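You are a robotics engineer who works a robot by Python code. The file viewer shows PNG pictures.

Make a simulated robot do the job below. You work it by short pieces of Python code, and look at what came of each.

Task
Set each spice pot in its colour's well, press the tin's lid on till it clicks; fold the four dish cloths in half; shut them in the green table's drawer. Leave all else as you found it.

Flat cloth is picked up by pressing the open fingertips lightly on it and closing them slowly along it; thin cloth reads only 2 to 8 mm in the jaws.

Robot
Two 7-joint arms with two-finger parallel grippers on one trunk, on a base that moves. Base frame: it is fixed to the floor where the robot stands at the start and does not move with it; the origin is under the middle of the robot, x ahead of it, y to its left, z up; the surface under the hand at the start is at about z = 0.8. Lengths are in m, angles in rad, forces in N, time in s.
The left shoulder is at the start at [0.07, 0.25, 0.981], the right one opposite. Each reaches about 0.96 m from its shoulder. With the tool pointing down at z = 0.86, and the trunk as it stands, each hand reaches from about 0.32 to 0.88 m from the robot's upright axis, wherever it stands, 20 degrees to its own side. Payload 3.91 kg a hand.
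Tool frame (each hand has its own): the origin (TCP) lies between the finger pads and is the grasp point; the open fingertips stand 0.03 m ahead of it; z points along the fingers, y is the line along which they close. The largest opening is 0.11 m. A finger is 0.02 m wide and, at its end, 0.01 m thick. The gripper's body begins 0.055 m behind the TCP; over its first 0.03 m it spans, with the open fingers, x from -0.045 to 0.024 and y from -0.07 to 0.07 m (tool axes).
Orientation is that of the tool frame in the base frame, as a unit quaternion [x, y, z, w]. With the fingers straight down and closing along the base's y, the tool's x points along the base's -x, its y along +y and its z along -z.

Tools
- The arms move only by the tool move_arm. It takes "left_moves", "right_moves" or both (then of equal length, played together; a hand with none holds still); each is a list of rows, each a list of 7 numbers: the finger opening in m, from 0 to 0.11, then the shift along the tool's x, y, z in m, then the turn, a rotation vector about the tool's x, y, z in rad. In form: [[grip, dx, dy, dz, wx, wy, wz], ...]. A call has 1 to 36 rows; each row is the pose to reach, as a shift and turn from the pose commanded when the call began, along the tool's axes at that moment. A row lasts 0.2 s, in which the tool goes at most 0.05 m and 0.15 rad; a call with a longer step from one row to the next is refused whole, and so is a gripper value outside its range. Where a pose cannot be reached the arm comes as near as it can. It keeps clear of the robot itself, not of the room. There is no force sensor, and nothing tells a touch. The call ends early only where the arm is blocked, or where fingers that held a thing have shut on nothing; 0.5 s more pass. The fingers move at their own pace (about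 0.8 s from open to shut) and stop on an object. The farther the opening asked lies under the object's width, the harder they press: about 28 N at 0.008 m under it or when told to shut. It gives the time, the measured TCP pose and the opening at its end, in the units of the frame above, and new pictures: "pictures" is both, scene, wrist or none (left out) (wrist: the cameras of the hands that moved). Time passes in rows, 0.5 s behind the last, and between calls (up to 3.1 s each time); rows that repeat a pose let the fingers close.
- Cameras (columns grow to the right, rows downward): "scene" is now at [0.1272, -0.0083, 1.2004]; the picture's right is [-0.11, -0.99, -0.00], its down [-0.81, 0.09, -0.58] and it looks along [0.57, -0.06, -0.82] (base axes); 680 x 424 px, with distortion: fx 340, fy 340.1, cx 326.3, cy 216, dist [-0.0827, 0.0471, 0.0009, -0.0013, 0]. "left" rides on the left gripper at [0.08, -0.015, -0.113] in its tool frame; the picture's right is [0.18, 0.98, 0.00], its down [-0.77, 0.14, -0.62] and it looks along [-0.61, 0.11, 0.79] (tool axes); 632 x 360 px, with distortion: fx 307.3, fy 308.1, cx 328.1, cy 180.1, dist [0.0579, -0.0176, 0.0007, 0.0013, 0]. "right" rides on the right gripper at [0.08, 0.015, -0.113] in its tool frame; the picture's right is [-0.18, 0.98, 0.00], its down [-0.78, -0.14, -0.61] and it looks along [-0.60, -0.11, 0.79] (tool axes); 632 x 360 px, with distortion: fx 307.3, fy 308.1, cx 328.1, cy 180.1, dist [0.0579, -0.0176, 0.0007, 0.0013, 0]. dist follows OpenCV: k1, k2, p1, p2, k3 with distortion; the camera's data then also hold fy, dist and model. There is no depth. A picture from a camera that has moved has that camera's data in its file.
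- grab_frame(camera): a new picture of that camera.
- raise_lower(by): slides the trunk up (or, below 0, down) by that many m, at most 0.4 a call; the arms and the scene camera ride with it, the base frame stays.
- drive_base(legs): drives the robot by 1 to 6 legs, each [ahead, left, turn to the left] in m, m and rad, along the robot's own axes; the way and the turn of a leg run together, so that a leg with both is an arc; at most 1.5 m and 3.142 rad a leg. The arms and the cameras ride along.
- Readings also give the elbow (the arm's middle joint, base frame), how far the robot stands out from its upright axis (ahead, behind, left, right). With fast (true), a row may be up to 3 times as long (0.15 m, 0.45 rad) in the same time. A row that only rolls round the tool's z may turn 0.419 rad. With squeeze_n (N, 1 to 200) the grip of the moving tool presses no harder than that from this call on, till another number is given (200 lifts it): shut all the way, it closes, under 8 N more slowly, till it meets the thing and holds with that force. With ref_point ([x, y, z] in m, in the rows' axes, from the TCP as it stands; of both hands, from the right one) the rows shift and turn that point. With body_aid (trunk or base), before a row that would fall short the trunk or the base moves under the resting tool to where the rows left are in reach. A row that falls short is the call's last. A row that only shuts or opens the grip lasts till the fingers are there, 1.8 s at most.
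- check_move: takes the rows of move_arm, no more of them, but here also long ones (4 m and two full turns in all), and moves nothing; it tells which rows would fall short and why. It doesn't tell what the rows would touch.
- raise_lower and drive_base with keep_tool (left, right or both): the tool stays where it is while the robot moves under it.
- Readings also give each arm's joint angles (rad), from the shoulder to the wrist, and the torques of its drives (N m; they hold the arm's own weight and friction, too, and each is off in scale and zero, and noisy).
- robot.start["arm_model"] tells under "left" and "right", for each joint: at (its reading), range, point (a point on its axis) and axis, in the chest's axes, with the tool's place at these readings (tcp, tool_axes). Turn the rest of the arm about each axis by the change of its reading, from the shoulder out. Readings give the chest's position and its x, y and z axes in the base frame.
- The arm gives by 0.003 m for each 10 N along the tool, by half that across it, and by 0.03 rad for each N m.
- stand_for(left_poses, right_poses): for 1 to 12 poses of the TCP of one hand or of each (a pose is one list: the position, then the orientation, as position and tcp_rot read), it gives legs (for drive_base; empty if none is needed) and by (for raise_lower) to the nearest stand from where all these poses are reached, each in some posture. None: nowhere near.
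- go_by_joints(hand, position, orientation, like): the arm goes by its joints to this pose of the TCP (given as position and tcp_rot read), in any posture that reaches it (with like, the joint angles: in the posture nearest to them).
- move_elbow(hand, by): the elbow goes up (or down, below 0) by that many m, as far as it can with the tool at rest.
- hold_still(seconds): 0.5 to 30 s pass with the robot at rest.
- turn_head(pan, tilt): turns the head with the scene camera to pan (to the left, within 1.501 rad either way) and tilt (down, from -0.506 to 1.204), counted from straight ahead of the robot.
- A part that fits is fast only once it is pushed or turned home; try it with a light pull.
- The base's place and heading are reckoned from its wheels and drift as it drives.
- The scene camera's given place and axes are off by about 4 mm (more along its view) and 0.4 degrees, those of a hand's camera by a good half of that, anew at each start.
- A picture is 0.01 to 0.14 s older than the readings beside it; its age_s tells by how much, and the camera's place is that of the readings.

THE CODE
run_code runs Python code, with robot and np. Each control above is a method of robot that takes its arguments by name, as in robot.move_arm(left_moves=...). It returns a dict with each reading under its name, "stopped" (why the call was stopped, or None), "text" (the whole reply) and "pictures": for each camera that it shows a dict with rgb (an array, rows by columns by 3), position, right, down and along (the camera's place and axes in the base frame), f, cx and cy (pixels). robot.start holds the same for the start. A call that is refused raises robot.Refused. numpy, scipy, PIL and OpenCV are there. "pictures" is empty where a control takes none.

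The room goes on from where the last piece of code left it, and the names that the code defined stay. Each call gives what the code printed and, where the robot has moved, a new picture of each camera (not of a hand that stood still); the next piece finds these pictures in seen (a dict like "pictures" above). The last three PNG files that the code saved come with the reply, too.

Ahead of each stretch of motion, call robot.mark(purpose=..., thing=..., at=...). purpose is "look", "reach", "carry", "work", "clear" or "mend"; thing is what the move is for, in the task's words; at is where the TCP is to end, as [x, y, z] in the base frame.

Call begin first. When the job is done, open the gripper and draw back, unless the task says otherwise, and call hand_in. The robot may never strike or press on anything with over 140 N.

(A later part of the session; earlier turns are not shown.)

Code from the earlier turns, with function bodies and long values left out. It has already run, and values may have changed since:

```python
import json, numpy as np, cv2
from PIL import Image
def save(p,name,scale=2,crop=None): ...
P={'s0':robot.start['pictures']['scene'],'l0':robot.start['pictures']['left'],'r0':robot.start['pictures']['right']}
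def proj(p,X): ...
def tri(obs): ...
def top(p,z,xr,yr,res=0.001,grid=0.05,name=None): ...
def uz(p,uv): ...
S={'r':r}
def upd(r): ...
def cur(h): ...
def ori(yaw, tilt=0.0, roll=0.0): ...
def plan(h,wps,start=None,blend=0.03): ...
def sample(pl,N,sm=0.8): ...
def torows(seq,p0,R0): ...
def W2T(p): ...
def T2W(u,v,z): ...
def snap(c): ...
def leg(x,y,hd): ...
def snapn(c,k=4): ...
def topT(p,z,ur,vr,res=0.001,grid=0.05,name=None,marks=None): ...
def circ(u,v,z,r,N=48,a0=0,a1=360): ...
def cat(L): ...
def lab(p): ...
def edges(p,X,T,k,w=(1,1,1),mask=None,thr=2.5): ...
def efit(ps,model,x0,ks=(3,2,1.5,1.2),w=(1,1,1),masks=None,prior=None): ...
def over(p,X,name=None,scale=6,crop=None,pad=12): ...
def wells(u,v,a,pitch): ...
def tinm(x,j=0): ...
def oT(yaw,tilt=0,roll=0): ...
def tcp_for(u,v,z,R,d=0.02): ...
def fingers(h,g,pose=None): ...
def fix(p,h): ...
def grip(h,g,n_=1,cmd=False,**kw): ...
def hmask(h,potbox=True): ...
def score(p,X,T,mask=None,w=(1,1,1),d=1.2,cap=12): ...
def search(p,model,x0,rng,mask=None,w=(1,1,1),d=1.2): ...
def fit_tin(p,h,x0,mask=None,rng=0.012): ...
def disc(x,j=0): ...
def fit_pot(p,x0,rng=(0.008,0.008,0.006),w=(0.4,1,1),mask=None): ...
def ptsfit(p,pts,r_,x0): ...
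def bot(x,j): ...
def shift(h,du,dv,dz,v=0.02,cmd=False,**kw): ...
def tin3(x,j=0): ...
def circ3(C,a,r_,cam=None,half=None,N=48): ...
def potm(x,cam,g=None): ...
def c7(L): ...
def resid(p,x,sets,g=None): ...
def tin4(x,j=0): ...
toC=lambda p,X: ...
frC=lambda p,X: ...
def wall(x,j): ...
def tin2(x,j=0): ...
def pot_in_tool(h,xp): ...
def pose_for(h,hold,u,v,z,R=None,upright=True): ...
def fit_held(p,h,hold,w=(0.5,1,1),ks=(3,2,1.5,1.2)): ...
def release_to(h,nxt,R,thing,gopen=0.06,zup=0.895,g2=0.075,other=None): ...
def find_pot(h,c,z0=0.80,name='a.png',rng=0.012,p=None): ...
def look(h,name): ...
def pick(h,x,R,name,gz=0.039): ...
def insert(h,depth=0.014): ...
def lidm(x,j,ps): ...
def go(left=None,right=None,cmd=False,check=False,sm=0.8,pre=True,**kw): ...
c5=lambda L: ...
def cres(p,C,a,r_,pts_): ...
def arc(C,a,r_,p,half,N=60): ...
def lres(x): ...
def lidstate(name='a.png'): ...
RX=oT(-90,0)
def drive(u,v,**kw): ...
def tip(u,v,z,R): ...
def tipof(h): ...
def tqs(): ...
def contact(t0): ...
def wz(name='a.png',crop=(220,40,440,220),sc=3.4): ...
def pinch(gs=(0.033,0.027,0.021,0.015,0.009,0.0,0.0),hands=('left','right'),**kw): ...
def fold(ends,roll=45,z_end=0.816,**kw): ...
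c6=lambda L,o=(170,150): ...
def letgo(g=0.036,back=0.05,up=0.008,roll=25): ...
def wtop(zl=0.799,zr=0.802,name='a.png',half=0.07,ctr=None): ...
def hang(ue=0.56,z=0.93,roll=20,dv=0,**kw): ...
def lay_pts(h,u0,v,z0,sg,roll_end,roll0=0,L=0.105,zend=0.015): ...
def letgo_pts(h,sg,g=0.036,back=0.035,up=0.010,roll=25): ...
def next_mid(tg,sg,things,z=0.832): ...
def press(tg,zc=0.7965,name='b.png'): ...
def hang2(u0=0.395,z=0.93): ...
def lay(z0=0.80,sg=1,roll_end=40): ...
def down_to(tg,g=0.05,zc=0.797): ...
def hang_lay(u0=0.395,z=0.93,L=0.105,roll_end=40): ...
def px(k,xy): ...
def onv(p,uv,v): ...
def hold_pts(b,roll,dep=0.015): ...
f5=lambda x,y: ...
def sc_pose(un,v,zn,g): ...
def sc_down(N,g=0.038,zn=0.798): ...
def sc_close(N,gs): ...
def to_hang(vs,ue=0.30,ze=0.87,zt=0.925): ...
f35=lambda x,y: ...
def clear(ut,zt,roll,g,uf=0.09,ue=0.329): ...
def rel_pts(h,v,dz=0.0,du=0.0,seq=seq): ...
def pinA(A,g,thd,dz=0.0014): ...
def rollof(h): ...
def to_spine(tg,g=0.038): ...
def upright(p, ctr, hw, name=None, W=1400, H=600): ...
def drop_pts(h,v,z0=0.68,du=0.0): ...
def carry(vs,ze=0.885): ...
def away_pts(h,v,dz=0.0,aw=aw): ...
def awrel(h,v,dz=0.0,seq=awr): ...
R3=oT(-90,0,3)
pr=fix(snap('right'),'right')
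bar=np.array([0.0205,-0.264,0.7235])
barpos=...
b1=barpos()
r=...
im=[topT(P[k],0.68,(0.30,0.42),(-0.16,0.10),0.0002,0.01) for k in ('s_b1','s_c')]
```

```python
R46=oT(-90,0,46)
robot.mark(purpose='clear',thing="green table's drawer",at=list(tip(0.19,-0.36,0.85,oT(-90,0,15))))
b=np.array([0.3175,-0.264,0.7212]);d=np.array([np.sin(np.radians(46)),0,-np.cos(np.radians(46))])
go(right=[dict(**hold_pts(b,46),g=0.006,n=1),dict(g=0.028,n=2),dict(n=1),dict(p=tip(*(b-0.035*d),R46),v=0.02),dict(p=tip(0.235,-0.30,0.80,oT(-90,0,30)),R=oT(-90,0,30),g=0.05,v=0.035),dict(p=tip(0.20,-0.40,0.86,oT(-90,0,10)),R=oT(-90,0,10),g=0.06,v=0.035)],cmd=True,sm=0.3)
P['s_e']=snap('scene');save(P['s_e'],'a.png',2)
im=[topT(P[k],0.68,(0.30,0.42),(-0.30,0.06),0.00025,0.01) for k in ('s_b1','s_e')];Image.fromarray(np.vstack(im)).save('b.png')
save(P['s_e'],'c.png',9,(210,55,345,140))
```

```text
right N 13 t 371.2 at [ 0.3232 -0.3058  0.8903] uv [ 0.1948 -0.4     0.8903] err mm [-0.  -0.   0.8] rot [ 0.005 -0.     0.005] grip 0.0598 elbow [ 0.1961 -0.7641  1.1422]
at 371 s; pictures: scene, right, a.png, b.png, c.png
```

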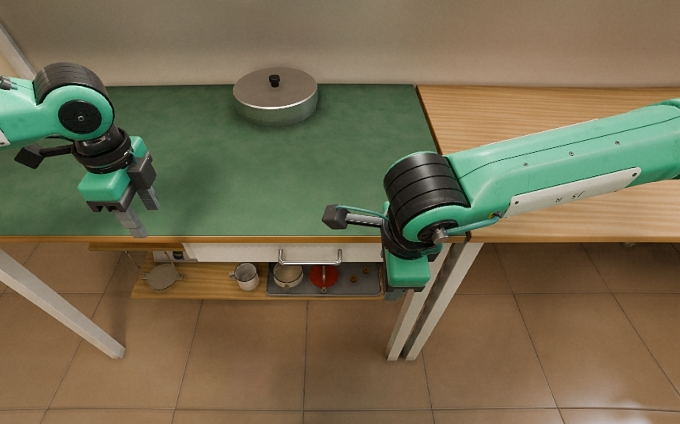

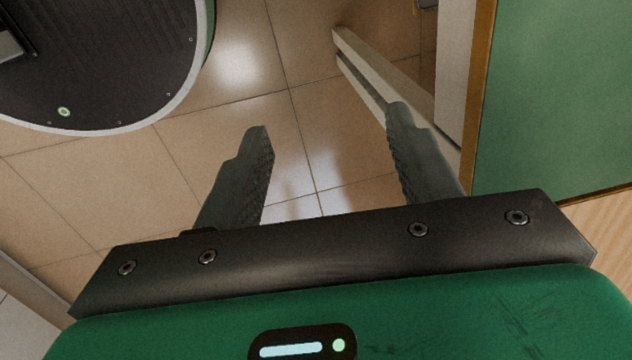

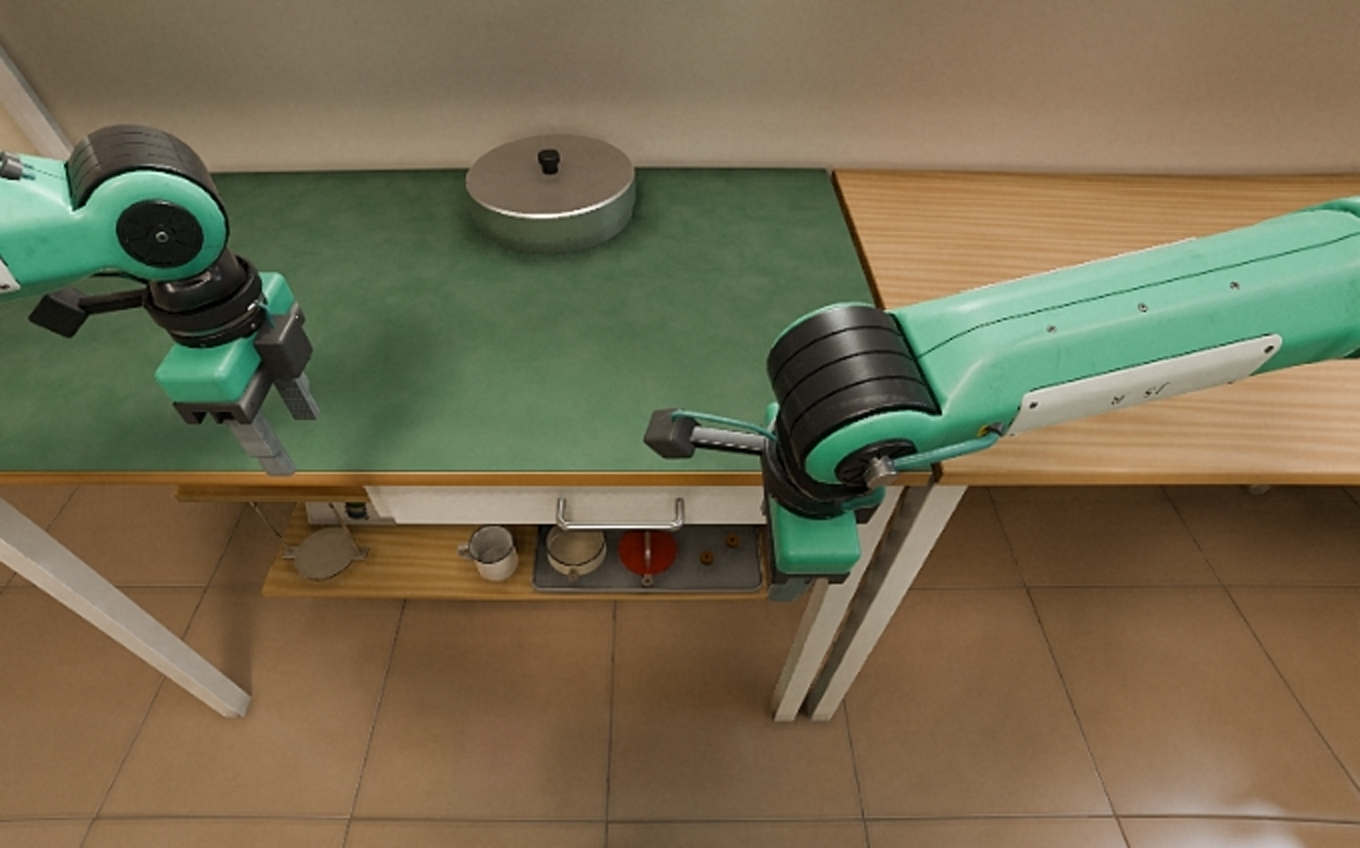

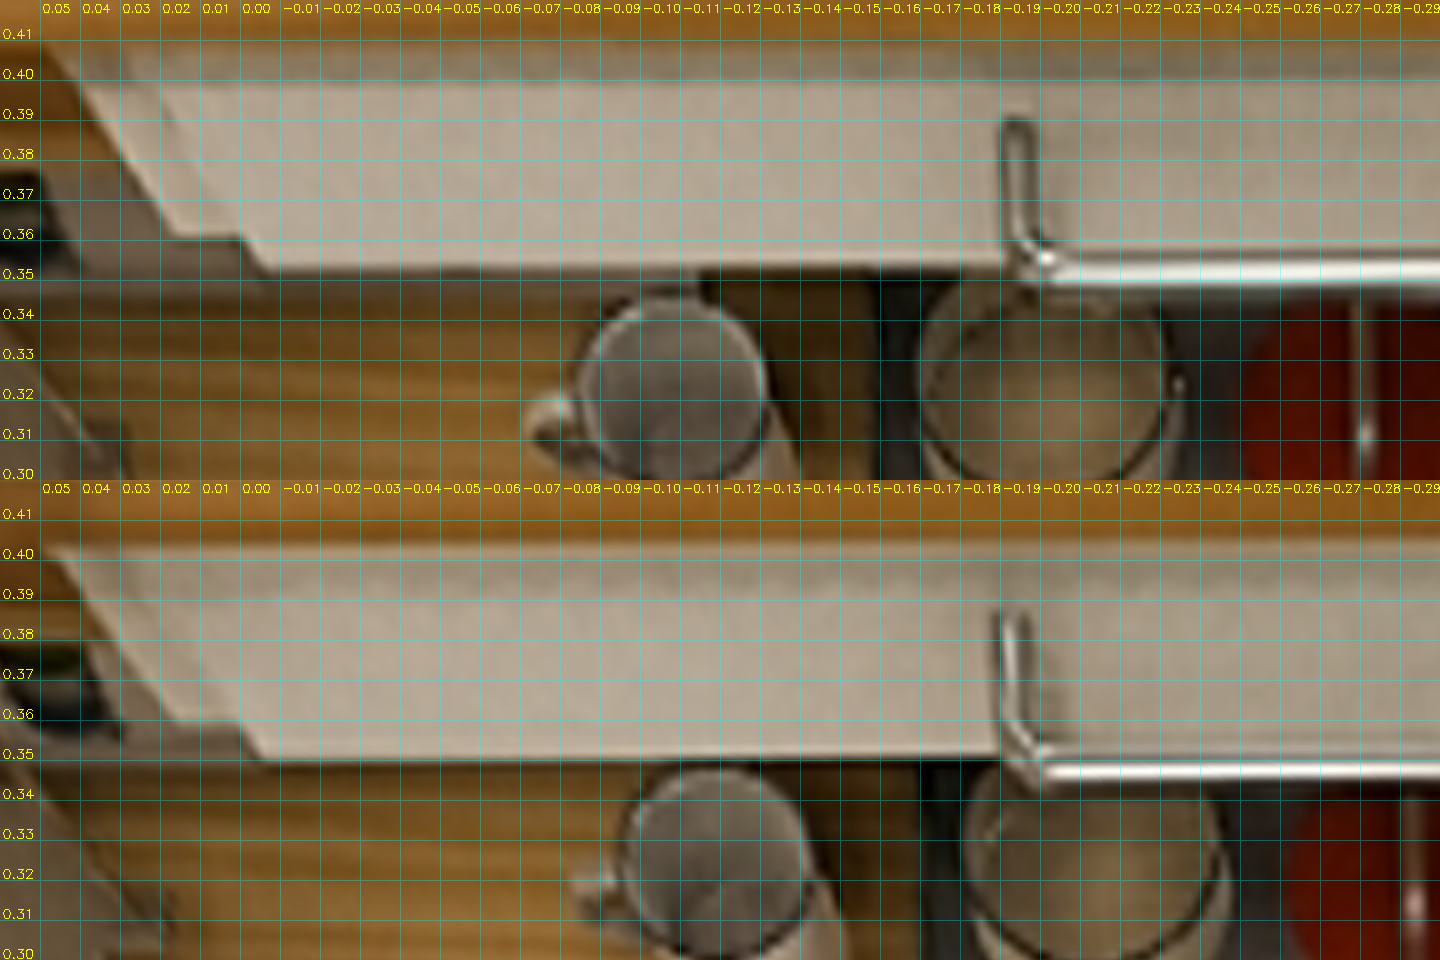

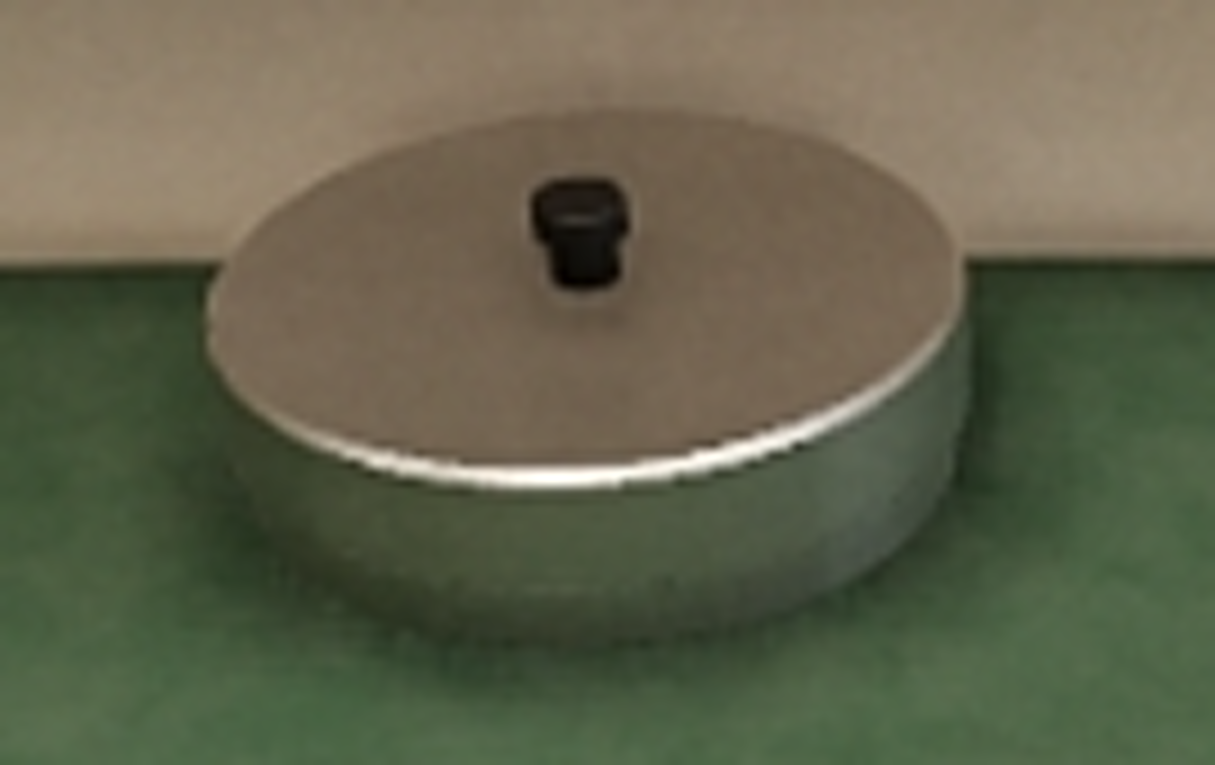

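Request:
hand_in()

```text
Handed in.
```

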